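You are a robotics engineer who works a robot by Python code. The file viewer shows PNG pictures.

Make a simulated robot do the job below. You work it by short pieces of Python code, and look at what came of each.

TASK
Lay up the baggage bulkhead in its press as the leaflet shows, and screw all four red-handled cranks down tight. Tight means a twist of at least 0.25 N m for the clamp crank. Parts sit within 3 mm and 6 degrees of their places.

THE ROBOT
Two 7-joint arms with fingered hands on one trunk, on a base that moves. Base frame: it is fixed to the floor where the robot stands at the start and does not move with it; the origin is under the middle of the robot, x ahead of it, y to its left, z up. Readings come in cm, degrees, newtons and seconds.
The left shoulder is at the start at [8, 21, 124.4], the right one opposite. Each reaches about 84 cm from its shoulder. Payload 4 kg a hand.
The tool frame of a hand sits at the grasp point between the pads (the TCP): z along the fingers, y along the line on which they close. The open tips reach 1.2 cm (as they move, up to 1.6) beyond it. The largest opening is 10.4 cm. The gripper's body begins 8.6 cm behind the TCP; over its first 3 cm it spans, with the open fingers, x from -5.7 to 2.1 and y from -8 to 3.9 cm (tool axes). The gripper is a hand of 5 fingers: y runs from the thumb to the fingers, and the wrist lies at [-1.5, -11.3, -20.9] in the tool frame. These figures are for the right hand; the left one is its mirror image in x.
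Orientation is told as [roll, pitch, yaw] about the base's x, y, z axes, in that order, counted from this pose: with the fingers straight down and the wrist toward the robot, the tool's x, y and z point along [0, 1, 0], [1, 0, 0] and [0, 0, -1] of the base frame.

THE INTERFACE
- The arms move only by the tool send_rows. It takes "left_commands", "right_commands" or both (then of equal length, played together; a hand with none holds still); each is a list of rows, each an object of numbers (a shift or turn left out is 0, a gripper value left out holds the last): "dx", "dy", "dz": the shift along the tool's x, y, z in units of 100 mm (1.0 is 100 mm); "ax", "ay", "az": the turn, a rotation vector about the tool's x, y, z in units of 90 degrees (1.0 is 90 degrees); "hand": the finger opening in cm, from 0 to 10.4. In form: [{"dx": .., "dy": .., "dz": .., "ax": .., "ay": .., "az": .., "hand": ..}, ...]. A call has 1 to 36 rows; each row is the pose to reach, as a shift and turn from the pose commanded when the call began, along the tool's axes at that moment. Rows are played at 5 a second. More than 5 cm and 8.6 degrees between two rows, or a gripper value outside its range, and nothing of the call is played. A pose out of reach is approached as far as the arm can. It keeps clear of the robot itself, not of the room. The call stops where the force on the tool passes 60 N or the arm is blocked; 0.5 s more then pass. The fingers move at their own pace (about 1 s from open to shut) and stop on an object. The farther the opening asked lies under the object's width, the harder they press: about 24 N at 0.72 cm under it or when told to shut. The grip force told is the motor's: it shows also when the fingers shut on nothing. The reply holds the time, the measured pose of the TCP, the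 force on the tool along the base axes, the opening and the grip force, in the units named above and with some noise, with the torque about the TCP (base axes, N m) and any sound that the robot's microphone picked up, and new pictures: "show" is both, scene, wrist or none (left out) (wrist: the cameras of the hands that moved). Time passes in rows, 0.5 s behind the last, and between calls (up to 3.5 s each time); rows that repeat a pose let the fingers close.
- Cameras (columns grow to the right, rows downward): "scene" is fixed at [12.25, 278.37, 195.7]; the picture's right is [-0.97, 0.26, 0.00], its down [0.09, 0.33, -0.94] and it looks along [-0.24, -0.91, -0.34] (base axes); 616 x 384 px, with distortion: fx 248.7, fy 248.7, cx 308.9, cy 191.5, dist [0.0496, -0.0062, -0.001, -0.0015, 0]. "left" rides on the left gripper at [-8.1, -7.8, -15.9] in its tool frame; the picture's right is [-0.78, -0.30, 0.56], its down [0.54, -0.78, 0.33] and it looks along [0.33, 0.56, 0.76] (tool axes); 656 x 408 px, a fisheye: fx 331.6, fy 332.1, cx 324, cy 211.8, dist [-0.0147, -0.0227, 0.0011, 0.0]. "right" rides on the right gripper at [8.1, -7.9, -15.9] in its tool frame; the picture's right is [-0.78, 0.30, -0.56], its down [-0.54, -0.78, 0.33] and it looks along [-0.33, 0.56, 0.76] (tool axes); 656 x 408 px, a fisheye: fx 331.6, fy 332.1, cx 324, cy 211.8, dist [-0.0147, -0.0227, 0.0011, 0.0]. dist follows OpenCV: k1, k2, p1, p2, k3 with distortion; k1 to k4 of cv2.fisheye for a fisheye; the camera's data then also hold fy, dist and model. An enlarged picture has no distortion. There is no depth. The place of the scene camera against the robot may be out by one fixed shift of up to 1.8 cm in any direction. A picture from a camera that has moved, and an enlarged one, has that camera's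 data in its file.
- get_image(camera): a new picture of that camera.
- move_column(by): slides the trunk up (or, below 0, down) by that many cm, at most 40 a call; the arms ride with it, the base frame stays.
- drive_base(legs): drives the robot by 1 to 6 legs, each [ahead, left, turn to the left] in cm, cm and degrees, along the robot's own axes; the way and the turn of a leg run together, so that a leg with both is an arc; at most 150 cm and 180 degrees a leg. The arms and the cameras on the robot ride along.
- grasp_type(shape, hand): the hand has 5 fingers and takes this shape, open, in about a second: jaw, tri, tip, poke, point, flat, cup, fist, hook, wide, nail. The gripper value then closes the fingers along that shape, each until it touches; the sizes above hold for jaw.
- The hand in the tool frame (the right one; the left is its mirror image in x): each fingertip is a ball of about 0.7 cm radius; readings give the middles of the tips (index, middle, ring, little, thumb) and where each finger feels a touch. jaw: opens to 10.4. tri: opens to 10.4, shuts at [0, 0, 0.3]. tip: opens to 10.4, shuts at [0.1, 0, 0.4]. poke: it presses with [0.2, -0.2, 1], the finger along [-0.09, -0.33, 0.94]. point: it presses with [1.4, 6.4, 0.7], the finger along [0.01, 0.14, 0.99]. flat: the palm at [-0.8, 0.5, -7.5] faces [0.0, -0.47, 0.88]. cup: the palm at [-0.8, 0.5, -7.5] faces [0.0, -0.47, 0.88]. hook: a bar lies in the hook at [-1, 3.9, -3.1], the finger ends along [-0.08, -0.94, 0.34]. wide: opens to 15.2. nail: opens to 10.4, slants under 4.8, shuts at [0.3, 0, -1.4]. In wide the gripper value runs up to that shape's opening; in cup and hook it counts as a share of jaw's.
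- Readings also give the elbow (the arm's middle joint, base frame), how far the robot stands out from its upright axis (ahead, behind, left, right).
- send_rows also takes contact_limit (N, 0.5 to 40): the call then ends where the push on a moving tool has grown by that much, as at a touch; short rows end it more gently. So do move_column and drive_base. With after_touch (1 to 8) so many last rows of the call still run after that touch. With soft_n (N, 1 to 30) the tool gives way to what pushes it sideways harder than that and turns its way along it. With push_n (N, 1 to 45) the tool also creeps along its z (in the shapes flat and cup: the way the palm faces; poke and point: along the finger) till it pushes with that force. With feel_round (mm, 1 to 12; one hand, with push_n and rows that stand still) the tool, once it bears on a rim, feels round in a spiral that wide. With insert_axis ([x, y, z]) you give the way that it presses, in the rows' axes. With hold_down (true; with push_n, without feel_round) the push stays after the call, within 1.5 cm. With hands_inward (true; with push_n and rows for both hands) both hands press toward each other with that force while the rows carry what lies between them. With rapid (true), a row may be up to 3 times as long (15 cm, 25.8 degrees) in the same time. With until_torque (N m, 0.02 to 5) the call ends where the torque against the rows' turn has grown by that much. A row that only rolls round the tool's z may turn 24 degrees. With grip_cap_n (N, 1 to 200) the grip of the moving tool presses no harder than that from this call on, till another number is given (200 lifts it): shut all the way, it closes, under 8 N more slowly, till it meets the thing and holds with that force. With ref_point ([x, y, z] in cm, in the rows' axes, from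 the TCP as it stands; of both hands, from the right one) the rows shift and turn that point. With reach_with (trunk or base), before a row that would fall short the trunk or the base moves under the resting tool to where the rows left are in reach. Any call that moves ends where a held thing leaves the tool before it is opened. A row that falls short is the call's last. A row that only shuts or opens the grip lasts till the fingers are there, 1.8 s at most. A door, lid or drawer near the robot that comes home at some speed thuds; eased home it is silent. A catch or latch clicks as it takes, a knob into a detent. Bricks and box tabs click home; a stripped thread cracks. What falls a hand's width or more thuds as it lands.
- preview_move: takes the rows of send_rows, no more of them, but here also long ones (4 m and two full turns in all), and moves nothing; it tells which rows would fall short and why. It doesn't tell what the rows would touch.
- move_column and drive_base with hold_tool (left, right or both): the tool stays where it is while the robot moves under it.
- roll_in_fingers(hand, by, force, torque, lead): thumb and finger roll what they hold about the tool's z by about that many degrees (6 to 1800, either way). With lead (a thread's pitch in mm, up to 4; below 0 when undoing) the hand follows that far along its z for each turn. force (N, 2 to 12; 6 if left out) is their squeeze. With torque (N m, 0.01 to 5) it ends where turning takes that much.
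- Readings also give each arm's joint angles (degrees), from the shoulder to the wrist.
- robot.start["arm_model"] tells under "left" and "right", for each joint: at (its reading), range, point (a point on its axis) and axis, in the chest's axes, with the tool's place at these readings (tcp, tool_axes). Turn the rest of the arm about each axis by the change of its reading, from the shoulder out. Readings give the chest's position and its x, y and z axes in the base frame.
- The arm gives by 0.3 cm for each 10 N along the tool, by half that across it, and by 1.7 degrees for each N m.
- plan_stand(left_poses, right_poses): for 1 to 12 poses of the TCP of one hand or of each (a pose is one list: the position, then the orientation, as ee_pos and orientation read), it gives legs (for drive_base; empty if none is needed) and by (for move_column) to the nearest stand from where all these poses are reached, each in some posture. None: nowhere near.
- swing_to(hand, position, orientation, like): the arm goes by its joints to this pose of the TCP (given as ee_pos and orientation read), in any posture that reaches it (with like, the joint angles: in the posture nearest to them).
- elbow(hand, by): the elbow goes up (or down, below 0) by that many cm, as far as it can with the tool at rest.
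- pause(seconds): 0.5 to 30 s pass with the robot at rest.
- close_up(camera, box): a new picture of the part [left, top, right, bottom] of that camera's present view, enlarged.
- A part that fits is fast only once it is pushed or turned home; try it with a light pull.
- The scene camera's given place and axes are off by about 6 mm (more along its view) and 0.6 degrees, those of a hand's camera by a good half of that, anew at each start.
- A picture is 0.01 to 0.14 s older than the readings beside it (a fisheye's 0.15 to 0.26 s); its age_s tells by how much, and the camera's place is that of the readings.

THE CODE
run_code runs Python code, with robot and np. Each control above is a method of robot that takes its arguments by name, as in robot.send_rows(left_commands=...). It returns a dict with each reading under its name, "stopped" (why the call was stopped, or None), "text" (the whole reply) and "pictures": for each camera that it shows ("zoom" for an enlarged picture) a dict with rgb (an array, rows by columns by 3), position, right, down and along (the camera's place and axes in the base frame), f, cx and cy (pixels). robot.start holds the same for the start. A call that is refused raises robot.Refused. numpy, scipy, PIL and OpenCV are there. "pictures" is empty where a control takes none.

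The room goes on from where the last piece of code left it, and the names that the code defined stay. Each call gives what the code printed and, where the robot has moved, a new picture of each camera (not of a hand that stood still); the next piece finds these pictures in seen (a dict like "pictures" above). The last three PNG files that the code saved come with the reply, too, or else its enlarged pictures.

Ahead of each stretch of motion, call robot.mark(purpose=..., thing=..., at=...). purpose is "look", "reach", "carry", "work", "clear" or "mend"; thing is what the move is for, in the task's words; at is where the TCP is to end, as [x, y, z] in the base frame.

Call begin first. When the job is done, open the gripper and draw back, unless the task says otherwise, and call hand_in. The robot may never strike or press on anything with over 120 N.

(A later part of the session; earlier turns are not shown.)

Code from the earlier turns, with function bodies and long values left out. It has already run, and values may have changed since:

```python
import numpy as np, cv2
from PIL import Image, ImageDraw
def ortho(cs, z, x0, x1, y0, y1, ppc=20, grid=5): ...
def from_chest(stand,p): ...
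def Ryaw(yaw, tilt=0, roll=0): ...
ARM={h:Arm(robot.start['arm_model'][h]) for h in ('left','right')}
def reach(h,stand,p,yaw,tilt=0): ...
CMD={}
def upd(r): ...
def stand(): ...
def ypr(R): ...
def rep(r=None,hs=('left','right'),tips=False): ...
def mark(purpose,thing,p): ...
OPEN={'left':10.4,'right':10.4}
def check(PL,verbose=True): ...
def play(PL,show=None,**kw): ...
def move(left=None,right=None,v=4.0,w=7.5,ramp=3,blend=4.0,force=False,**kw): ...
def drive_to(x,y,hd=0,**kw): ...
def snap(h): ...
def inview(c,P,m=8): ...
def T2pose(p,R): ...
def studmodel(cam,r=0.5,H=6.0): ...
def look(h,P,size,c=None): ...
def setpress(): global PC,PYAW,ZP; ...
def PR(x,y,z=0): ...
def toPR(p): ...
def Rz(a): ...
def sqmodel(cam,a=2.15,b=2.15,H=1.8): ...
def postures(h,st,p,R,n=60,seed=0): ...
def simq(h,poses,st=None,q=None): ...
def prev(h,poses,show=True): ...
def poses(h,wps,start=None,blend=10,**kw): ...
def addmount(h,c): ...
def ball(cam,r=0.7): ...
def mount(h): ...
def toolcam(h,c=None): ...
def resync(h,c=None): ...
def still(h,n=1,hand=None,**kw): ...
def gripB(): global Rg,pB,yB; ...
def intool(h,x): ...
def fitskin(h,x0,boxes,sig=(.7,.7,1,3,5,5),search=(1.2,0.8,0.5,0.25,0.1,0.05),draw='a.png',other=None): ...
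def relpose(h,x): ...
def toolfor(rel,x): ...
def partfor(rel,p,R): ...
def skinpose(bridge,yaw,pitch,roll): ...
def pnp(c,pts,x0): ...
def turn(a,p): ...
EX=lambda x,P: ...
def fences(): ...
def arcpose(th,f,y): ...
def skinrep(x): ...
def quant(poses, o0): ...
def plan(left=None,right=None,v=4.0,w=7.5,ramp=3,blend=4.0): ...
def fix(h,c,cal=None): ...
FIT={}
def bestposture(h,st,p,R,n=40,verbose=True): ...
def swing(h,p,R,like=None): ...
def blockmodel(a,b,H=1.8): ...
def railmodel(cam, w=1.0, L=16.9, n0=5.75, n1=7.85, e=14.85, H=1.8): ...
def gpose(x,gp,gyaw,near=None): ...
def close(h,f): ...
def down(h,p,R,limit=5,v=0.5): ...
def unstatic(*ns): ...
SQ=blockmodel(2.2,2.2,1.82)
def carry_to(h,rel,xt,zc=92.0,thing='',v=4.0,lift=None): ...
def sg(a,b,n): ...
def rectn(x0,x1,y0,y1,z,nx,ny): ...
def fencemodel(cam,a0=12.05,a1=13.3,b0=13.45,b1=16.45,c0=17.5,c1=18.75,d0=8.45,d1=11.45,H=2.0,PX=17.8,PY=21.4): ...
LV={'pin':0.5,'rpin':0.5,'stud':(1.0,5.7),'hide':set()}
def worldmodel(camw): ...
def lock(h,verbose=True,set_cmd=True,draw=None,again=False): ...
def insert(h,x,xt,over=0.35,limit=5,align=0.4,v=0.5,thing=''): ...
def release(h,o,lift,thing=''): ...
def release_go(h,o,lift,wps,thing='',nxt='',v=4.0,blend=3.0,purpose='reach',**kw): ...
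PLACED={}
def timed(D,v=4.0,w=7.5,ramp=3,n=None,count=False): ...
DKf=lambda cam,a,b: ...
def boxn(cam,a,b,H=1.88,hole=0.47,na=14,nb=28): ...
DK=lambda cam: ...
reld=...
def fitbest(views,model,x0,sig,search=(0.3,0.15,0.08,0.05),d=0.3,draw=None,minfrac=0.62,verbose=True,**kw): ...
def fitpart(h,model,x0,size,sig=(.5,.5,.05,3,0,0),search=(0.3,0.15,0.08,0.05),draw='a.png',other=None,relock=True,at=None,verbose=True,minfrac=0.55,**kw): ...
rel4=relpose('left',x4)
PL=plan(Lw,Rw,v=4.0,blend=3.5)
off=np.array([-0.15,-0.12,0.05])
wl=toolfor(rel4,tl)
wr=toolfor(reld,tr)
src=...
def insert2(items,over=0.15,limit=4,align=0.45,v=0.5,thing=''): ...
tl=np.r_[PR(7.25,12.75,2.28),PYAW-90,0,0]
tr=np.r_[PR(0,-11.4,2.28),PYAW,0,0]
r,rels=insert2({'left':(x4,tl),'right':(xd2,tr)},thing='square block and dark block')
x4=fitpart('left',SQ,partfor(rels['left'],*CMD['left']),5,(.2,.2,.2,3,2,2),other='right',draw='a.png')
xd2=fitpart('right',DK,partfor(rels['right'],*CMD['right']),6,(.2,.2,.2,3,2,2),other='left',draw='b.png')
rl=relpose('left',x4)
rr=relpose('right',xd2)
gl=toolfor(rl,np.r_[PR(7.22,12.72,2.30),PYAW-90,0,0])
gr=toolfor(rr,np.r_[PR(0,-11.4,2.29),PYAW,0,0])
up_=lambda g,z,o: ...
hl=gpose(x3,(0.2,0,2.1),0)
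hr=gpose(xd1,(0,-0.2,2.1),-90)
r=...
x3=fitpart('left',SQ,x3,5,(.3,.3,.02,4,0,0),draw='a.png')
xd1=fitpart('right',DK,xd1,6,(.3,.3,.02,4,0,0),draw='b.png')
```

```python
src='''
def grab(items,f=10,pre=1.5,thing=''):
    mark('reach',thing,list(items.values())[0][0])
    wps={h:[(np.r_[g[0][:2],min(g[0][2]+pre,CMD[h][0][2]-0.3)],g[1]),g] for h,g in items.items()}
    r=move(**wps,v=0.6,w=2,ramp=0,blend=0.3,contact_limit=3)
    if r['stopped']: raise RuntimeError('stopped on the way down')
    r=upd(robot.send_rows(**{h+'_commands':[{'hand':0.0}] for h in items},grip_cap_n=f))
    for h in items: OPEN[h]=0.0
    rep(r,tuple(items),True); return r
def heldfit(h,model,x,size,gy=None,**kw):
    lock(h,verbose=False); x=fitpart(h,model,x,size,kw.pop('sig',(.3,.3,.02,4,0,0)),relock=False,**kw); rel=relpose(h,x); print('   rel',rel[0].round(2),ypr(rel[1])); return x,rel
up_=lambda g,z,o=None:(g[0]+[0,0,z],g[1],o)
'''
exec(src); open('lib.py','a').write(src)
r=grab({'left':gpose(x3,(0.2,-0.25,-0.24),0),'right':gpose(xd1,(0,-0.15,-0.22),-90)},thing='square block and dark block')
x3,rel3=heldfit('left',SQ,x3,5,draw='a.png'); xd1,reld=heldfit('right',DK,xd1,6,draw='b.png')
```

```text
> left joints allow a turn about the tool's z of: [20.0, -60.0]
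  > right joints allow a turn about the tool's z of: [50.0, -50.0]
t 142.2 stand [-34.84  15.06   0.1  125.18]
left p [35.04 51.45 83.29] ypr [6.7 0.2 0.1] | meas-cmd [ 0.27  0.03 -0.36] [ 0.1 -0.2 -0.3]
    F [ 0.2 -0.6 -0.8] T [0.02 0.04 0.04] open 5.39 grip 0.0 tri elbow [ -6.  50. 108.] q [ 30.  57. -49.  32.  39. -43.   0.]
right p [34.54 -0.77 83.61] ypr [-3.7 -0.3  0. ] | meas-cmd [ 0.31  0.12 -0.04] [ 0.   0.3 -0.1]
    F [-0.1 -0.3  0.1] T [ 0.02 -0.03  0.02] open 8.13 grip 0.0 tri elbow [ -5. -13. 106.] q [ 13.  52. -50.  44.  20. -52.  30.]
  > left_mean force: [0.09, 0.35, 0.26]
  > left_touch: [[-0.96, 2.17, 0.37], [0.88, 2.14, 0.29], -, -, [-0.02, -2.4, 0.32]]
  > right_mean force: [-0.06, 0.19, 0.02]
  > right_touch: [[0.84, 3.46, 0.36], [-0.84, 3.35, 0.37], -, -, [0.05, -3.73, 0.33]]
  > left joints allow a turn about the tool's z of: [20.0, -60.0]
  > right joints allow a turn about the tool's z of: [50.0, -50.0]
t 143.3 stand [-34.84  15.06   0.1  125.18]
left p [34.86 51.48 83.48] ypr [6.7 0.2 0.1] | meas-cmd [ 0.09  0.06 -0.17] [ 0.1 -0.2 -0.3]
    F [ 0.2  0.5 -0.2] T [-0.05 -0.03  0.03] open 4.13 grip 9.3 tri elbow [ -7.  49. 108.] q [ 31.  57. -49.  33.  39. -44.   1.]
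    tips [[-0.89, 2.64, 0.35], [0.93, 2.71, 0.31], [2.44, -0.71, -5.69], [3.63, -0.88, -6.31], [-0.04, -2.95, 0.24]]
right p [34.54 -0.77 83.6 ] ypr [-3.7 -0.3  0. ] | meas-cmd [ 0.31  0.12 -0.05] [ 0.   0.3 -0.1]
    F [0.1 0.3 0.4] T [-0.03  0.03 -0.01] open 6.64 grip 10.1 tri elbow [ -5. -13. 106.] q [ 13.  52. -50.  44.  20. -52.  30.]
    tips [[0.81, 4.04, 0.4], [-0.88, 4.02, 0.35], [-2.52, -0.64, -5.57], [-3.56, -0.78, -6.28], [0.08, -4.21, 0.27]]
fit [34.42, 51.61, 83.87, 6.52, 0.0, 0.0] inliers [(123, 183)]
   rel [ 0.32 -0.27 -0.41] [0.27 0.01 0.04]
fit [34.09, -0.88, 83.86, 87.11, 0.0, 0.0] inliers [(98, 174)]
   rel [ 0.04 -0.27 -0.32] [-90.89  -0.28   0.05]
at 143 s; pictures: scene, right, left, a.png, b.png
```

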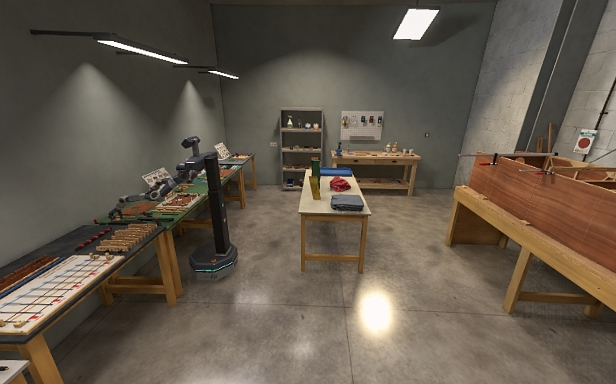

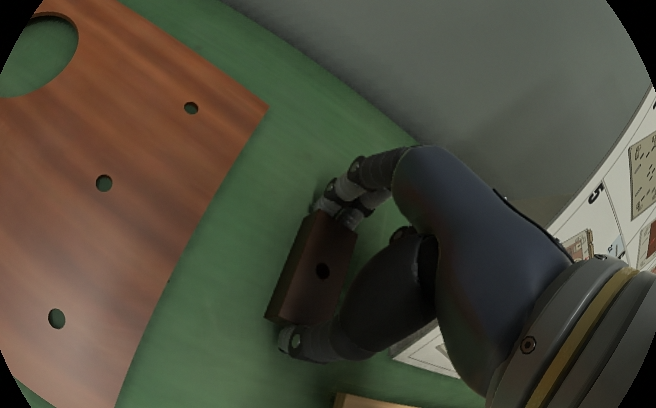

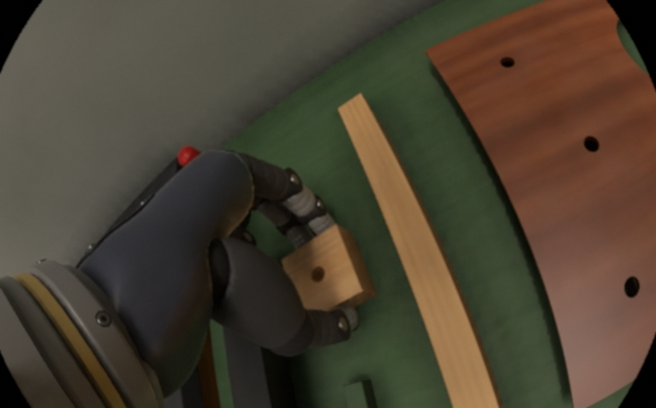

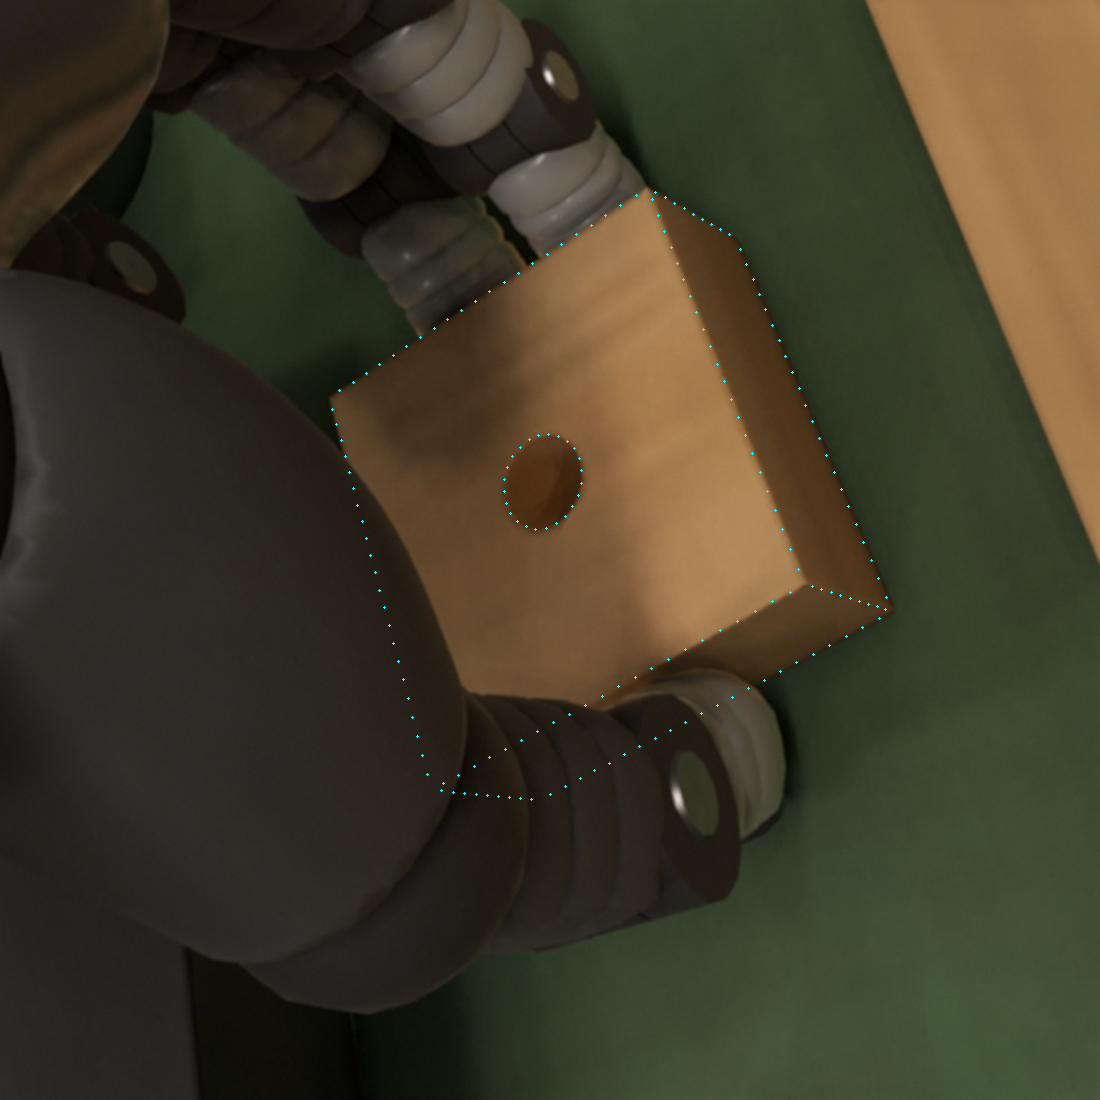

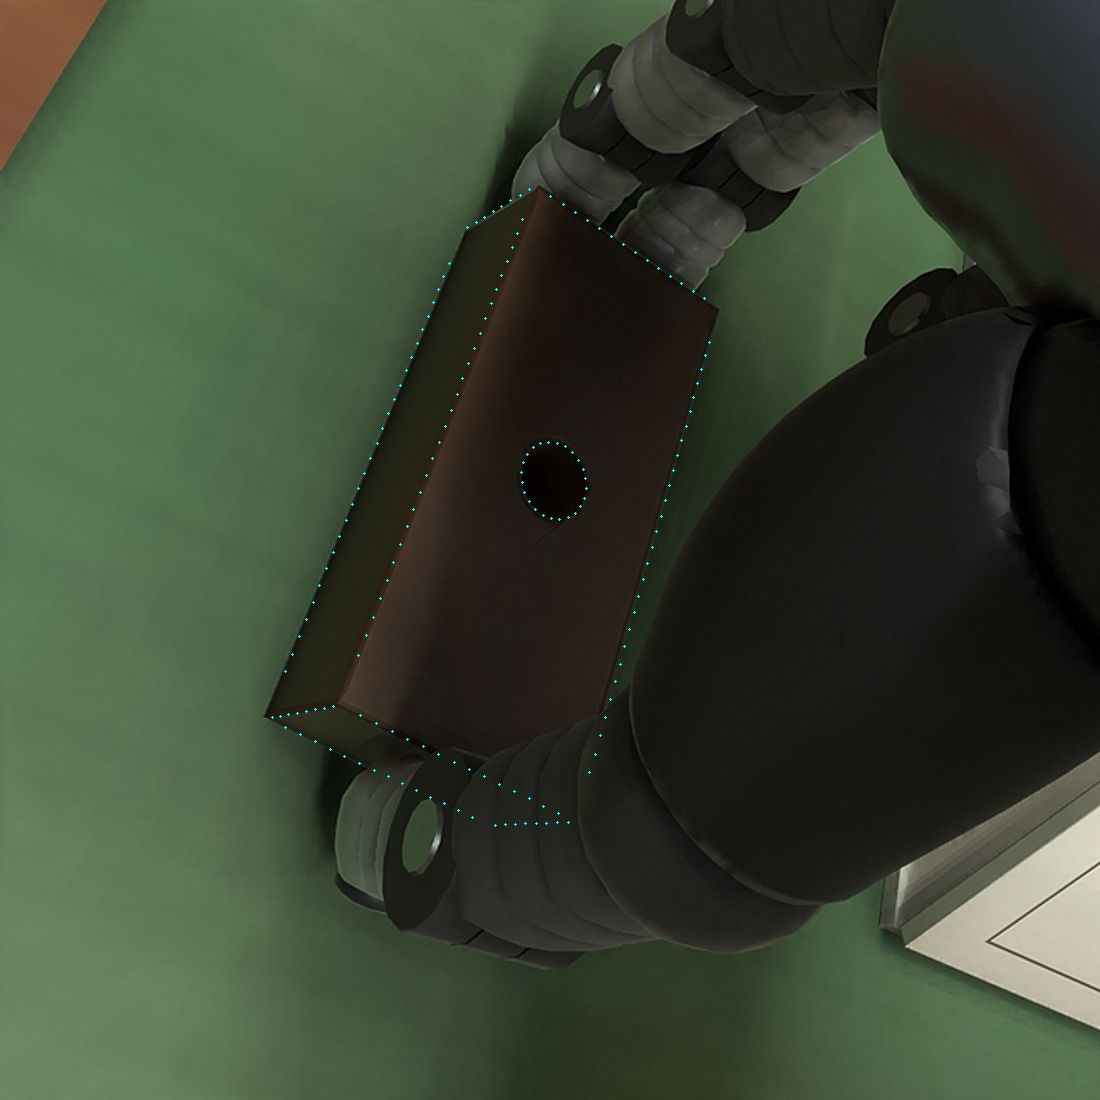

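```python
tl=np.r_[PR(-7.25,12.75,6.1),PYAW,0,0]; wl=toolfor(rel3,tl)
pl,Rl=CMD['left']; pr,Rr=CMD['right']
Lw=[(pl+[-0.5,-0.3,7.5],Rl),(wl[0]+[1,1,3],wl[1]),wl]
Rw=[(pr+[-0.5,0.3,7.5],Rr),(np.array([24,1,92.8]),Ryaw(15)),(np.array([10,2,92.8]),Ryaw(85))]
PL=plan(Lw,Rw,v=4.2,blend=3.5); print(len(PL['left']),check(PL))
print(simq('left',PL['left'])[::4].round()); print(simq('right',PL['right'])[::4].round())
mark('carry','square block and dark block',wl[0])
r=play(PL); rep(r)
x3=fitpart('left',SQ,partfor(rel3,*CMD['left']),5,(.3,.3,.2,3,2,2),other='right',draw='a.png'); print(toPR(x3[:3]).round(2),x3[3]-PYAW)
```

```text
20 True
[[  -7.   50.  108.   33.    0.   31.   57.  -49.   35.   38.  -46.    2.]
 [ -12.   52.  104.   48.    0.   42.   47.  -55.   74.   27.  -67.   18.]
 [ -19.   48.   99.   33.    0.   48.   29.  -66.  104.   11.  -82.   29.]
 [ -24.   41.   96.   21.    0.   45.   11.  -84.  121.  -13.  -94.   38.]
 [ -22.   39.   96.    8.    0.   10.   10.  -82.  119.  -27. -107.   63.]]
[[ -5. -13. 106.  44.   0.  14.  52. -49.  46.  20. -53.  29.]
 [ -9. -17. 104.  45.   0.  27.  46. -52.  77.  26. -70.  17.]
 [-13. -19. 102.  41.   0.  38.  41. -56.  89.  42. -74. -10.]
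 [-15. -20. 102.  35.   0.  44.  40. -58.  91.  58. -80. -36.]
 [-15. -21. 102.  26.   0.  46.  41. -61.  91.  69. -89. -55.]]
  > left_touch: [[-0.93, 2.02, 0.33], [0.84, 2.11, 0.34], -, -, [-0.03, -2.4, 0.36]]
  > right_touch: [[0.83, 3.42, 0.38], [-0.81, 3.35, 0.37], -, -, [0.04, -3.67, 0.36]]
  > left joints allow a turn about the tool's z of: [280.0, -10.0]
  > right joints allow a turn about the tool's z of: [130.0, -140.0]
t 148.5 stand [-34.84  15.06   0.1  125.17]
left p [-6.92 12.08 89.38] ypr [-0.   0.3  0.3] | meas-cmd [ 0.09 -0.05 -0.07] [ 0.3 -0.3 -0.1]
    F [-0.3  0.2  0.7] T [ 0.02 -0.02  0.01] open 3.79 grip 10.2 tri elbow [-24.  39.  95.] q [  21.    7.  -94.  117.  -30. -103.   64.]
right p [10.02  1.96 92.91] ypr [84.9 -0.1 -0.2] | meas-cmd [ 0.02 -0.04  0.11] [-0.1 -0.2 -0.1]
    F [-0.3  0.3 -1.2] T [ 0.    0.   -0.01] open 6.57 grip 9.9 tri elbow [-15. -21. 102.] q [ 45.  42. -60.  91.  70. -90. -56.]
fit [-7.06, 12.22, 89.8, -1.05, -0.67, 1.4] inliers [(130, 183), (122, 183)]
[-6.98 12.57  6.05] -0.8751378362070472
at 148 s; pictures: scene, right, left, a.png
```

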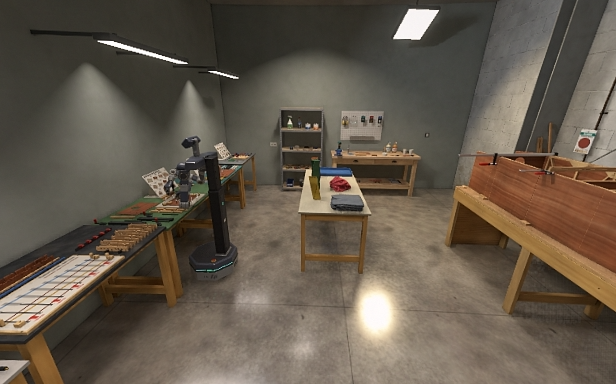

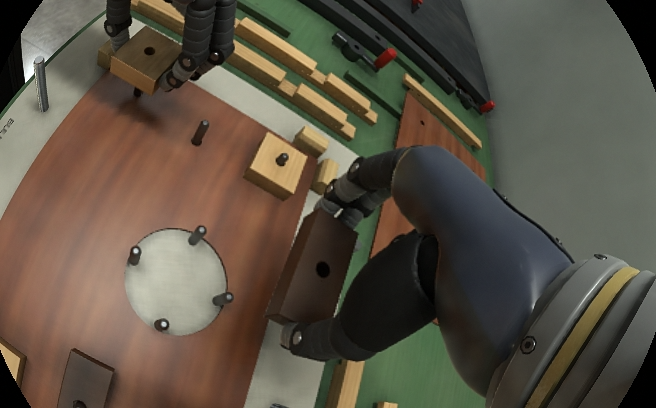

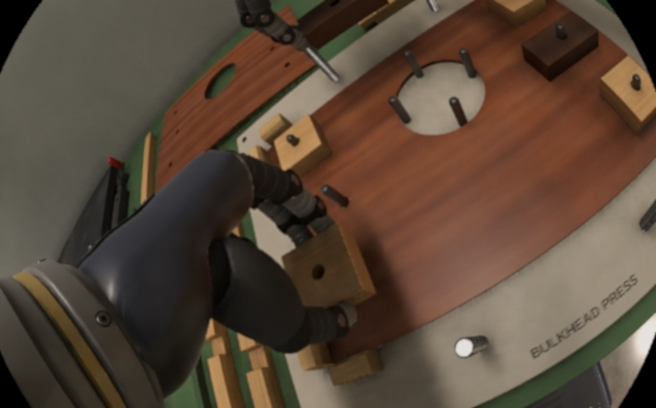

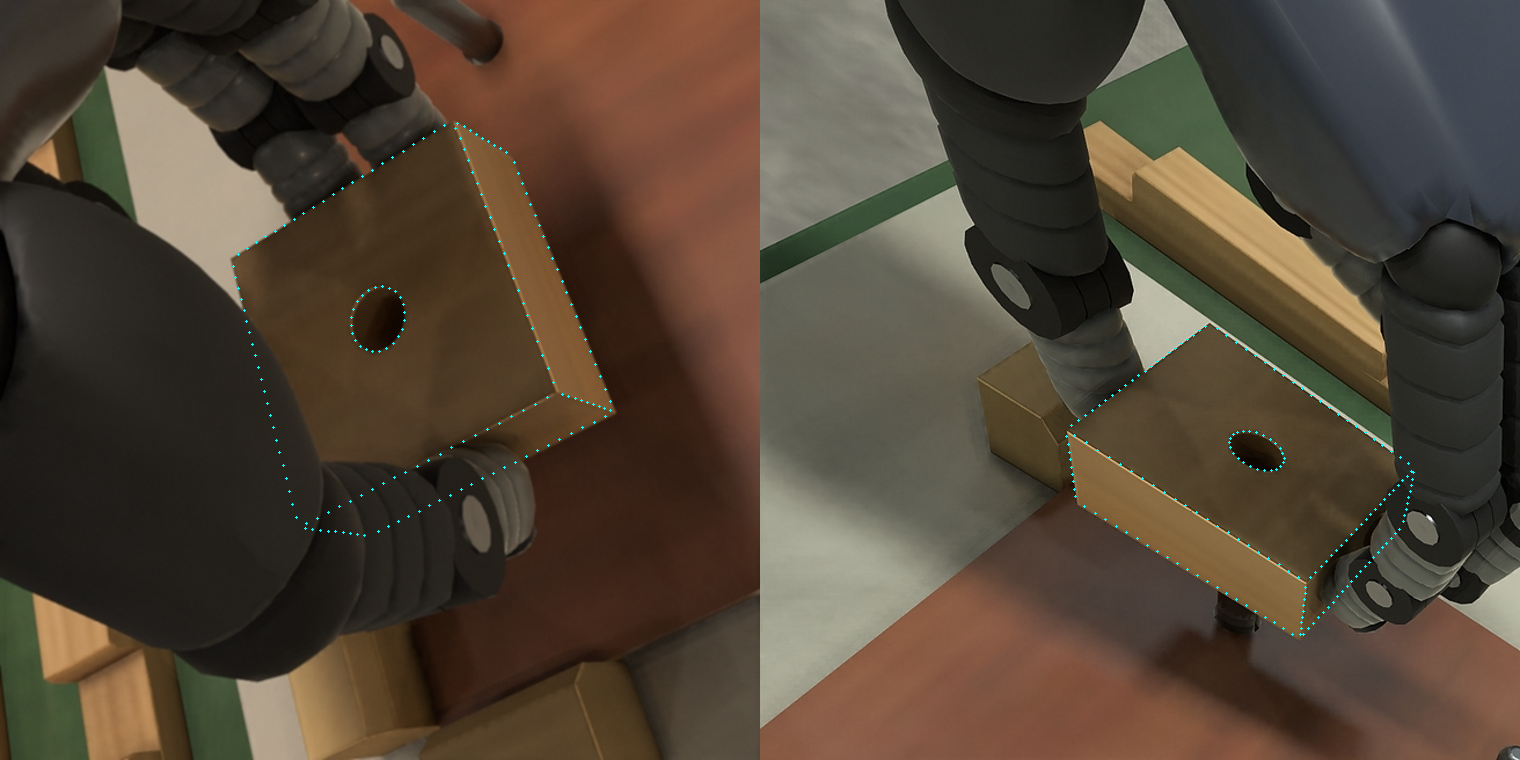

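```python
tl=np.r_[PR(-7.25,12.75,2.28),PYAW,0,0]
r,rels=insert2({'left':(x3,tl)},thing='square block')
LV[(-7.25,12.75)]=2.4
x3=fitpart('left',SQ,partfor(rels['left'],*CMD['left']),5,(.2,.2,.2,3,2,2),other='right',draw='a.png'); print(toPR(x3[:3]).round(2),x3[3]-PYAW)
def checkplaced(names,draw=None):
    cs={h:snap(h) for h in ('left','right')}
    for n in names:
        x0=PLACED[n]; model=MODELS[n[0]]; vs=[look(h,x0[:3],6,cs[h]) for h in cs if inview(cs[h],x0[:3],15)]
        if not vs: print(n,'not in view'); continue
        x=fitbest(vs,model,x0,[.15,.15,.05,3,0,0],verbose=False,minfrac=0.3,draw=draw); print(n,toPR(x[:3]).round(2),'yaw',round(x[3]-PYAW,2),'frac',round(FIT['frac'],2),len(vs))
MODELS={'S':SQ,'D':DK}
checkplaced(['S1','S2','S4','D2'])
```

```text
STOPPED: stopped in row 9 (left hand): the force on the tool changed by as much as was asked; the commanded pose now lies on the row's line, as far along as the tool got
  > left_touch: [[-0.85, 2.09, 0.33], [0.86, 2.14, 0.37], -, -, [-0.01, -2.27, 0.27]]
  > right_touch: [[0.81, 3.37, 0.35], [-0.88, 3.45, 0.43], -, -, [-0.09, -3.71, 0.27]]
  > left joints allow a turn about the tool's z of: [100.0, -40.0]
  > stopped in row 9 (left hand): the force on the tool changed by as much as was asked; the commanded pose now lies on the row's line, as far along as the tool got
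t 151.0 stand [-34.84  15.06   0.1  125.16]
left p [-7.14 12.25 85.6 ] ypr [ 0.6 -0.7 -0.9] | meas-cmd [0. 0. 0.] [0. 0. 0.]
    F [ 0.2 -2.2 -0.1] T [ 0.01 -0.05  0.  ] open 3.85 grip 9.6 tri elbow [-21.  43.  97.] q [  35.   16. -114.  113.  -22.  -99.   77.]
fit [-7.36, 12.43, 86.09, 0.42, 0.2, 0.25] inliers [(114, 183), (115, 183)]
[-7.28 12.78  2.34] 0.593089826797714
S1 not in view
S2 not in view
S4 [ 7.3  12.73  2.32] yaw -0.49 frac 0.75 2
D2 not in view
at 151 s; pictures: scene, left, a.png
```

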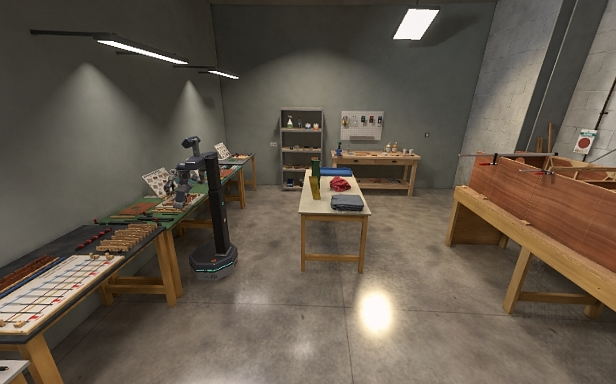

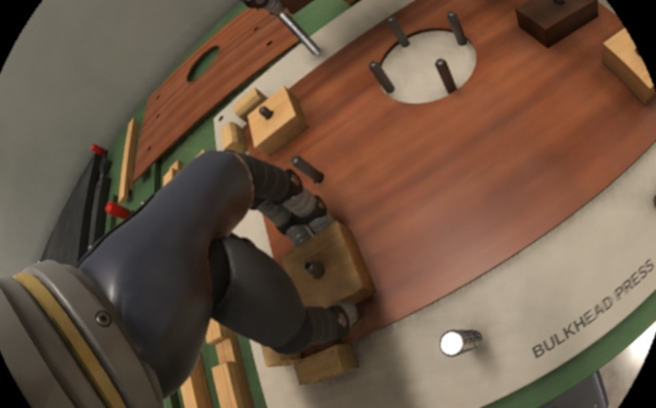

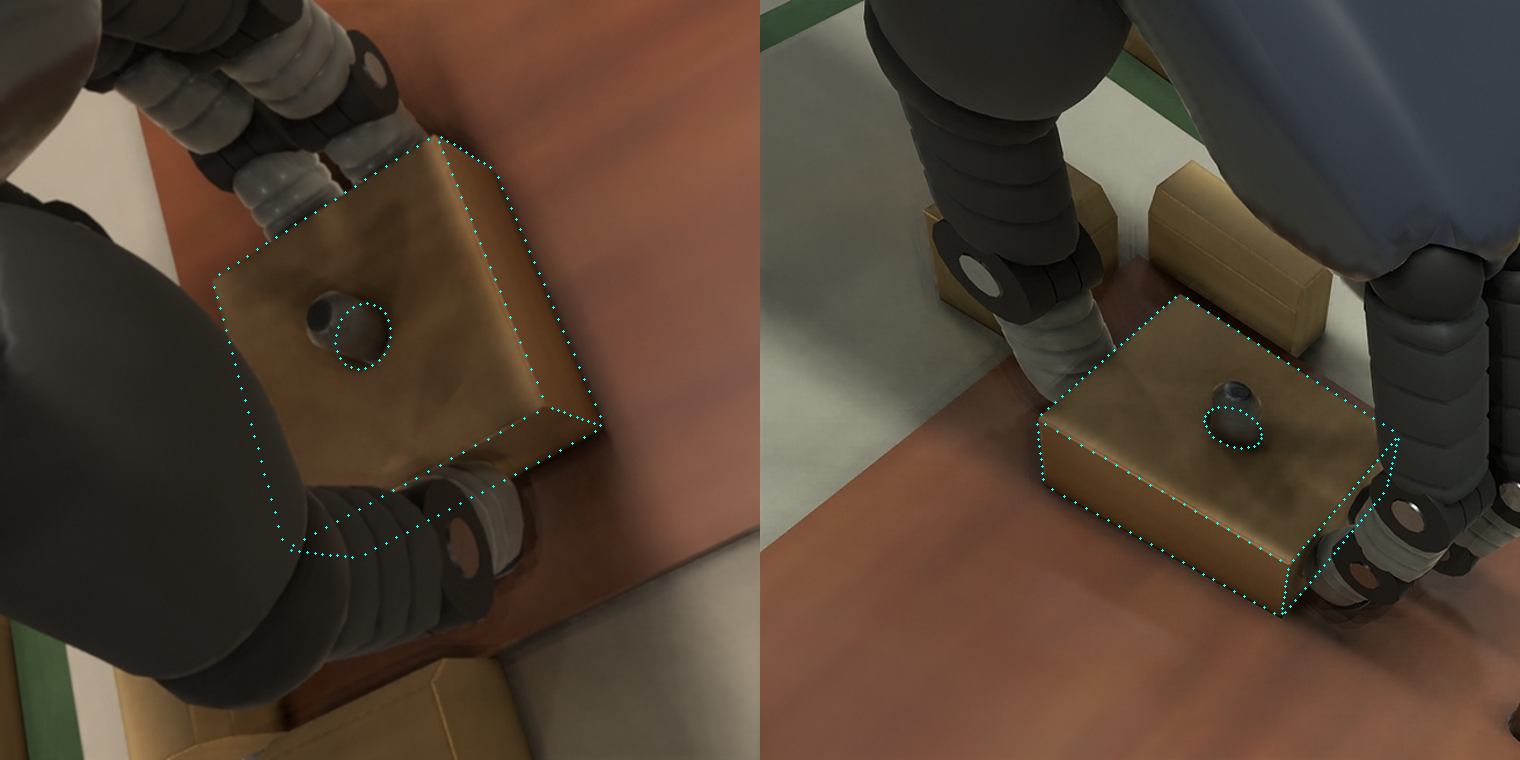

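```python
src='''
def plan2(left=None,right=None,dl=0,dr=0,**kw):
    PL={}
    for h,w,d in (('left',left,dl),('right',right,dr)):
        if w: PL[h]=[(CMD[h][0],CMD[h][1],OPEN[h])]*d+plan(**{h:w},**kw)[h]
    n=max(len(v) for v in PL.values())
    return {h:v+[v[-1]]*(n-len(v)) for h,v in PL.items()}
def run(PL,**kw):
    if not check(PL): raise RuntimeError('preview failed')
    r=play(PL,**kw); rep(r,tuple(PL))
    return r
def letgo(items,thing=''):
    # items: hand -> (tool pose, part width)
    mark('clear',thing,list(items.values())[0][0][0]+[0,0,3])
    r=play({h:[up_(g,0,0.0),up_(g,0,w-0.55),up_(g,0,w-0.1),up_(g,0.1,w+0.55),up_(g,0.6,w+0.55)] for h,(g,w) in items.items()})
    if r['stopped']: rep(r); raise RuntimeError('stopped')
'''
exec(src); open('lib.py','a').write(src)
gl=toolfor(relpose('left',x3),np.r_[PR(-7.23,12.72,2.30),PYAW,0,0])
letgo({'left':(gl,4.4)},'square block'); PLACED['S3']=np.r_[PR(-7.25,12.75,2.30),PYAW,0,0]
tr=np.r_[PR(0,11.4,6.1),PYAW+180,0,0]; wr=toolfor(reld,tr); print(wr[0].round(2),ypr(wr[1]))
Lw=[up_(gl,5.5,4.95),(np.array([0,28,91.0]),Ryaw(-70),3.2),(np.array([1.4,30.2,87.0]),Ryaw(-90),3.2)]
PL=plan2(Lw,[(wr[0]+[0.8,-0.8,2.9],wr[1]),wr],dr=9,v=3.5,blend=2.5); print(len(PL['left']))
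print(np.array([np.r_[a[0],ypr(a[1])[0],b[0]] for a,b in zip(PL['left'],PL['right'])]).round(1)); print(check(PL)); print(simq('left',PL['left'])[::3].round())
```

```text
[-0.13 11.29 89.54] [88.93 -0.28  0.05]
18
[[ -7.1  12.2  87.4   0.    9.9   1.9  92.9]
 [ -7.1  12.3  89.7  -0.5   9.9   1.9  92.9]
 [ -6.4  13.9  91.1  -7.6   9.9   1.9  92.9]
 [ -5.6  15.6  91.1 -15.    9.9   1.9  92.9]
 [ -4.9  17.3  91.1 -22.4   9.9   1.9  92.9]
 [ -4.1  18.9  91.1 -29.8   9.9   1.9  92.9]
 [ -3.4  20.6  91.1 -37.1   9.9   1.9  92.9]
 [ -2.6  22.3  91.  -44.5   9.9   1.9  92.9]
 [ -1.8  23.9  91.  -51.9   9.9   1.9  92.9]
 [ -1.1  25.6  91.  -59.3   9.2   2.6  92.8]
 [ -0.4  27.1  90.8 -66.7   7.7   3.9  92.8]
 [  0.3  28.3  90.  -74.    5.6   6.   92.7]
 [  0.8  29.3  88.7 -81.4   3.4   8.   92.6]
 [  1.1  29.8  87.7 -86.4   1.2  10.   92.2]
 [  1.3  30.1  87.2 -88.8   0.2  10.9  90.9]
 [  1.4  30.2  87.  -89.8  -0.   11.2  90. ]
 [  1.4  30.2  87.  -90.   -0.1  11.3  89.6]
 [  1.4  30.2  87.  -90.   -0.1  11.3  89.5]]
True
[[ -22.   41.   96.   15.    0.   32.   11. -108.  115.  -25. -100.   71.]
 [ -18.   47.   99.   19.    0.   44.   26. -114.  127.   -8.  -96.   60.]
 [ -17.   58.  107.   17.    0.   61.   51. -119.  130.   19.  -68.   43.]
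 [ -16.   63.  119.   24.    0.   65.   76. -119.  123.   56.  -38.   10.]
 [ -14.   63.  123.   25.    0.   61.   84. -122.  108.  105.  -33.  -51.]
 [ -14.   63.  121.   27.    0.   61.   79. -120.  102.  110.  -41.  -66.]]
at 153 s; pictures: scene, left
```

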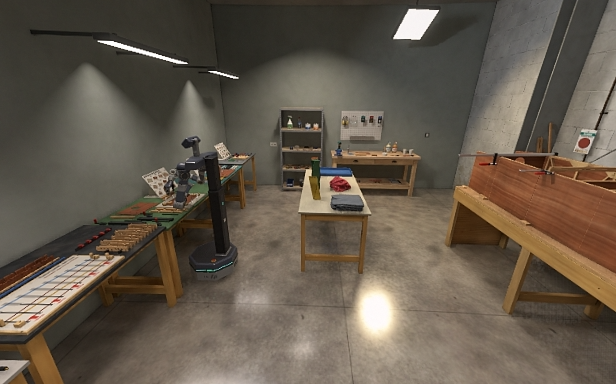

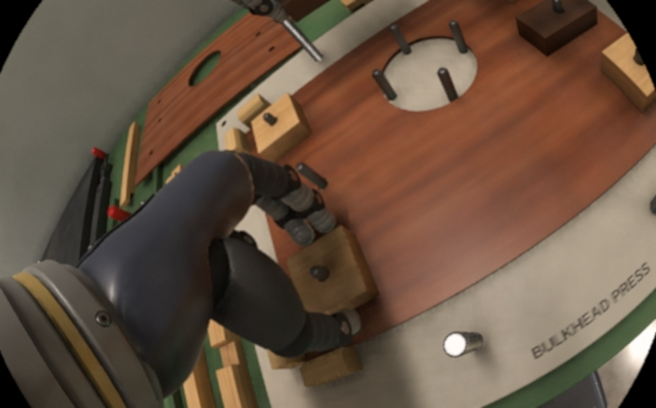

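```python
mark('carry','dark block',wr[0])
r=run(PL)
xd1=fitpart('right',DK,partfor(reld,*CMD['right']),6,(.3,.3,.2,3,2,2),other='left',draw='a.png'); print(toPR(xd1[:3]).round(2),xd1[3]-PYAW)
checkplaced(['S1','S2','S3','S4','D2'])
```

```text
> right_touch: [[0.88, 3.4, 0.36], [-0.94, 3.46, 0.43], -, -, [-0.06, -3.73, 0.28]]
  > left joints allow a turn about the tool's z of: [160.0, -20.0]
  > right joints allow a turn about the tool's z of: [230.0, -170.0]
t 157.6 stand [-34.84  15.06   0.1  125.11]
left p [ 1.43 30.36 87.01] ypr [-89.5   0.2   0.4] | meas-cmd [0.03 0.16 0.01] [-0.2 -0.4  0.5]
    F [ 0.4  0.4 -0.6] T [ 0.01  0.01 -0.02] open 2.99 grip 0.2 tri elbow [-15.  63. 121.] q [  62.   80. -120.  102.  110.  -41.  -67.]
right p [ 0.02 11.31 89.57] ypr [88.8 -0.3 -0.1] | meas-cmd [0.15 0.02 0.03] [-0.  -0.2 -0.1]
    F [-0.4 -0.1 -0.4] T [-0.01  0.04 -0.02] open 6.49 grip 9.9 tri elbow [-21. -16.  98.] q [ 48.  24. -74. 108.  54. -89. -48.]
fit [-0.06, 11.14, 89.83, 178.7, -2.37, 0.29] inliers [(135, 174), (54, 174)]
[ 0.03 11.52  6.08] 178.8706493081843
S1 not in view
S2 [  6.97 -12.75   2.25] yaw -0.66 frac 0.19 1
S3 [-7.18 12.81  2.3 ] yaw -0.17 frac 0.94 2
S4 [ 7.29 12.75  2.34] yaw -0.64 frac 0.36 2
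D2 not in view
at 158 s; pictures: scene, right, left, a.png
```

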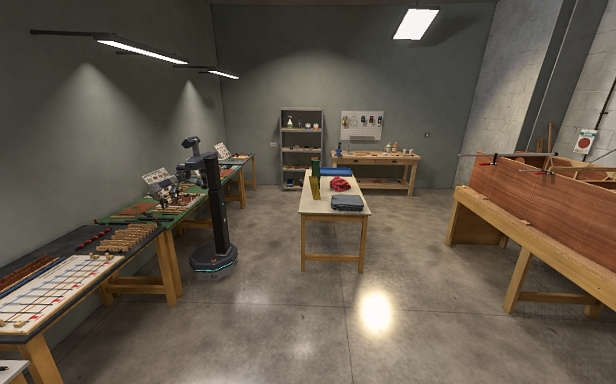

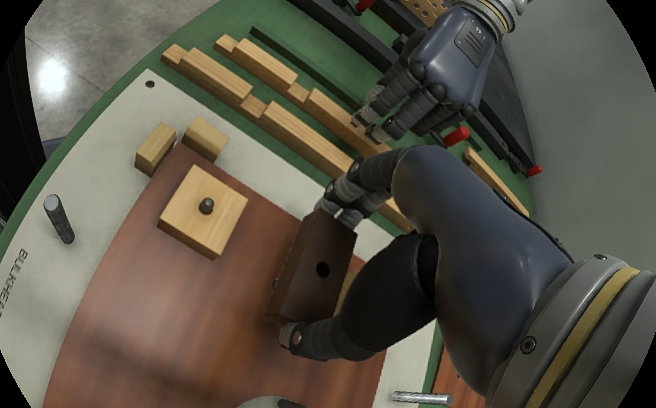

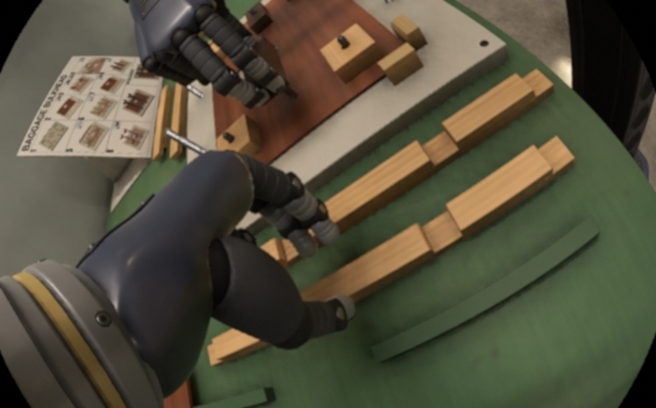

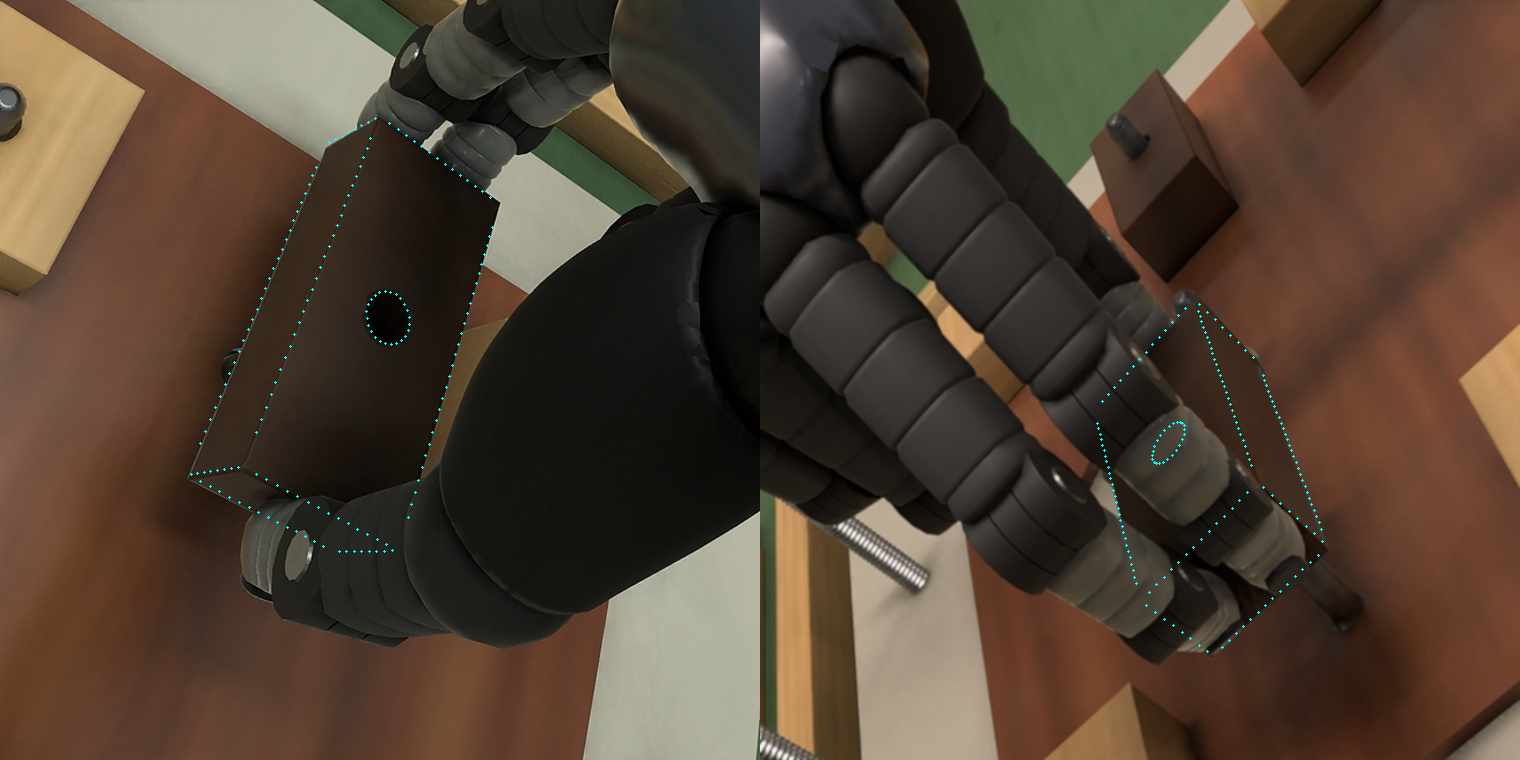

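```python
xd1[4]*=0.6
tr=np.r_[PR(0,11.4,2.28),PYAW+180,0,0]
r,rels=insert2({'right':(xd1,tr)},thing='dark block')
LV[(0,11.4)]=2.4
xd1=fitpart('right',DK,partfor(rels['right'],*CMD['right']),6,(.2,.2,.2,3,2,2),other='left',draw='a.png'); print(toPR(xd1[:3]).round(2),xd1[3]-PYAW)
cl=snap('left')
vs=[look('left',[xx,27.5,83.85],6.5,cl) for xx in (-15,-6,3,14)]
ortho(vs,83.85,-20,20,19,37,ppc=35).transpose(Image.ROTATE_270).save('b.png')
```

```text
STOPPED: stopped in row 9 (right hand): the force on the tool changed by as much as was asked; the commanded pose now lies on the row's line, as far along as the tool got
  > right_touch: [[0.9, 3.38, 0.46], [-0.95, 3.44, 0.47], -, -, [-0.03, -3.72, 0.28]]
  > right joints allow a turn about the tool's z of: [240.0, -170.0]
  > stopped in row 9 (right hand): the force on the tool changed by as much as was asked; the commanded pose now lies on the row's line, as far along as the tool got
t 160.2 stand [-34.84  15.06   0.1  125.15]
right p [-0.01 11.3  85.81] ypr [90.1  0.1 -1.3] | meas-cmd [0. 0. 0.] [0. 0. 0.]
    F [-0.2 -1.3  1.5] T [-0.01 -0.01 -0.01] open 6.46 grip 10.2 tri elbow [-23. -15.  97.] q [ 54.  19. -80. 103.  51. -85. -57.]
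fit [-0.02, 11.1, 86.0, -179.4, -1.17, -1.55] inliers [(115, 174), (85, 174)]
[ 0.07 11.47  2.25] -179.2267047384583
at 160 s; pictures: scene, right, a.png, b.png
```

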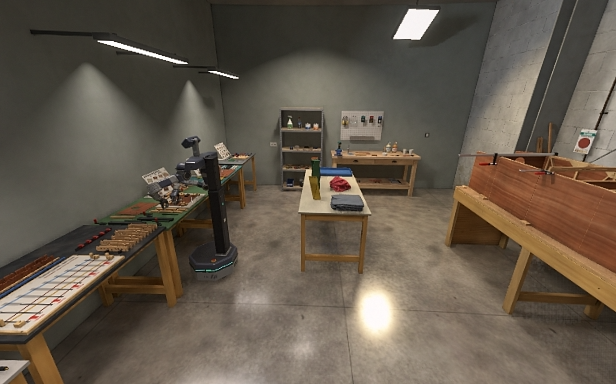

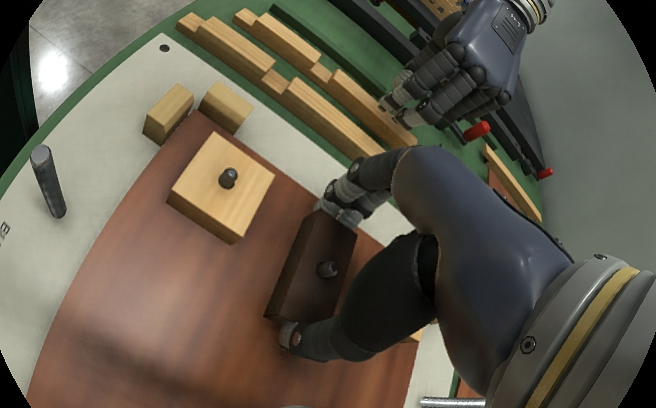

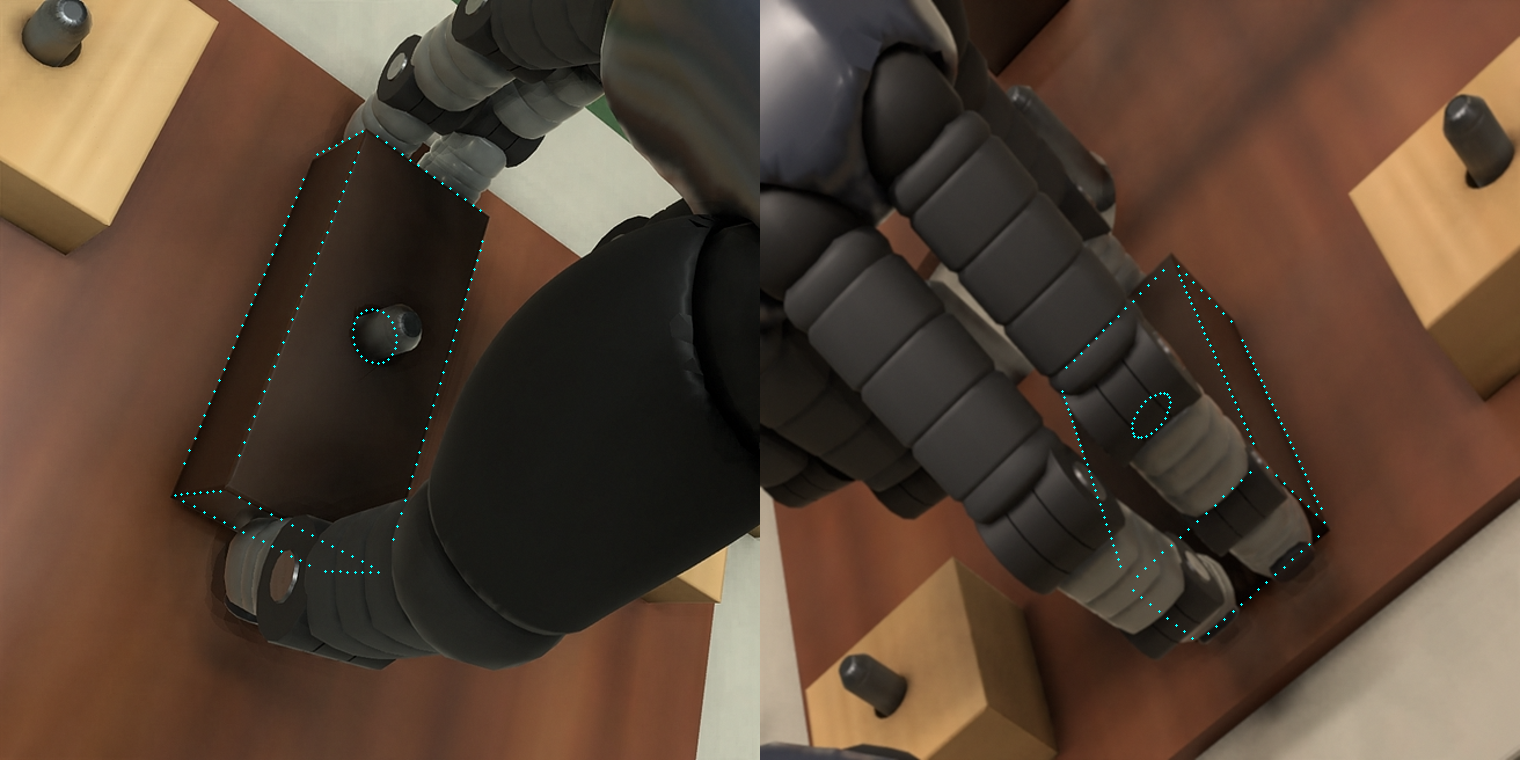

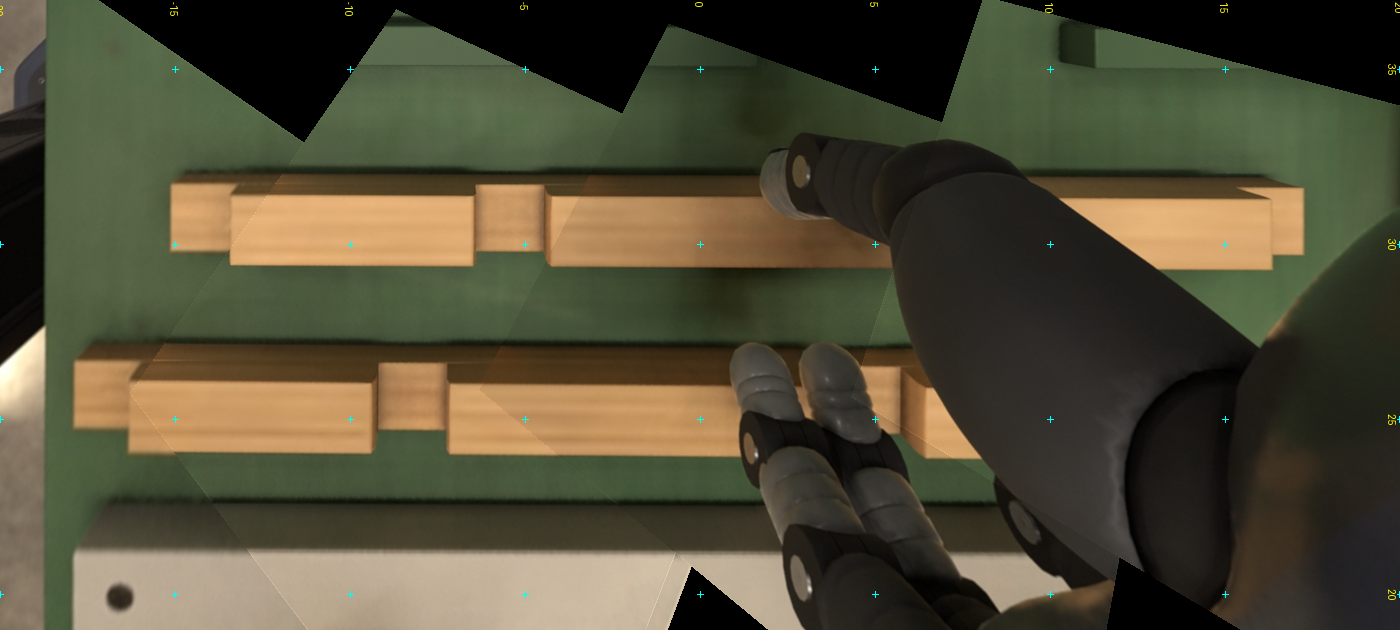

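```python
st=stand()
for psi in (-45,-30,-15,0):
    d=np.array([np.cos(np.radians(psi)),np.sin(np.radians(psi)),0]); m,q=reach('right',st,np.array([20.5,-42,83.6])+4.75*d,psi); print('pick',psi,m,np.degrees(q).round())
for psi in (-45,45):
    d=np.array([np.cos(np.radians(psi)),np.sin(np.radians(psi)),0])
    for z in (2,9):
        m,q=reach('right',st,PR(3.6,0,z)+4.75*d,psi); print('place',psi,m,np.degrees(q).round(),from_chest(st,ARM['right'].fk(q,True)[2][3]).round())
g=toolfor(relpose('right',xd1),np.r_[PR(0,11.42,2.29),PYAW+180,xd1[4]*0.5,xd1[5]*0.5])
psi=-30; d=np.array([np.cos(np.radians(psi)),np.sin(np.radians(psi)),0]); hv=np.array([20.5,-42,87.0])+4.75*d
Rw=[up_(g,7,7.55),(np.array([10,-14,93]),Ryaw(25),5),(hv+[-2,3,5],Ryaw(psi),2.9),(hv,Ryaw(psi),2.9)]
ps=poses('right',Rw,blend=3); print(len(ps)); print(simq('right',ps)[::2].round()); prev('right',ps)
```

```text
pick -45 29 [ 48.  56. -37.  31.  17. -47.  21.]
pick -30 27 [ 49.  57. -35.  29.  31. -44.  -3.]
pick -15 21 [ 48.  59. -31.  23.  44. -46. -29.]
pick 0 10 [ 46.  64. -25.  12.  54. -50. -55.]
place -45 28 [ 79. -20. -85. 108. -46. -78.  44.] [-31.   4.  97.]
place -45 7 [  23.   12.  -48.  115.  -27. -108.   58.] [-23.  -9.  96.]
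place 45 34 [ 53.   3. -54. 107.  27. -81. -41.] [-28.  -7.  95.]
place 45 29 [ 60.  22. -70. 114.  38. -86. -21.] [-23. -16.  97.]
25
[[-23. -15.  97.  29.   0.  56.  19. -81. 105.  50. -86. -57.]
 [-21. -16.  97.  26.   0.  51.  23. -77. 109.  53. -89. -51.]
 [-21. -17.  98.  23.   0.  52.  26. -72. 113.  55. -92. -44.]
 [-24. -16.  97.  22.   0.  63.  23. -70. 114.  51. -93. -43.]
 [-25. -16.  97.  22.   0.  70.  22. -66. 113.  49. -93. -40.]
 [-25. -17.  97.  25.   0.  73.  23. -62. 111.  46. -90. -35.]
 [-25. -18.  98.  29.   0.  73.  26. -57. 106.  43. -86. -28.]
 [-24. -20.  99.  34.   0.  71.  32. -52.  97.  41. -81. -20.]
 [-21. -23. 101.  39.   0.  68.  38. -47.  86.  37. -75. -11.]
 [-18. -25. 103.  45.   0.  62.  46. -44.  71.  32. -69.  -2.]
 [-15. -26. 106.  49.   0.  56.  54. -40.  51.  29. -60.   5.]
 [-13. -26. 108.  35.   0.  52.  57. -39.  37.  32. -51.   1.]
 [-12. -26. 108.  33.   0.  51.  58. -39.  35.  32. -50.  -0.]]
['every row is in reach']
at 160 s; pictures: scene
```

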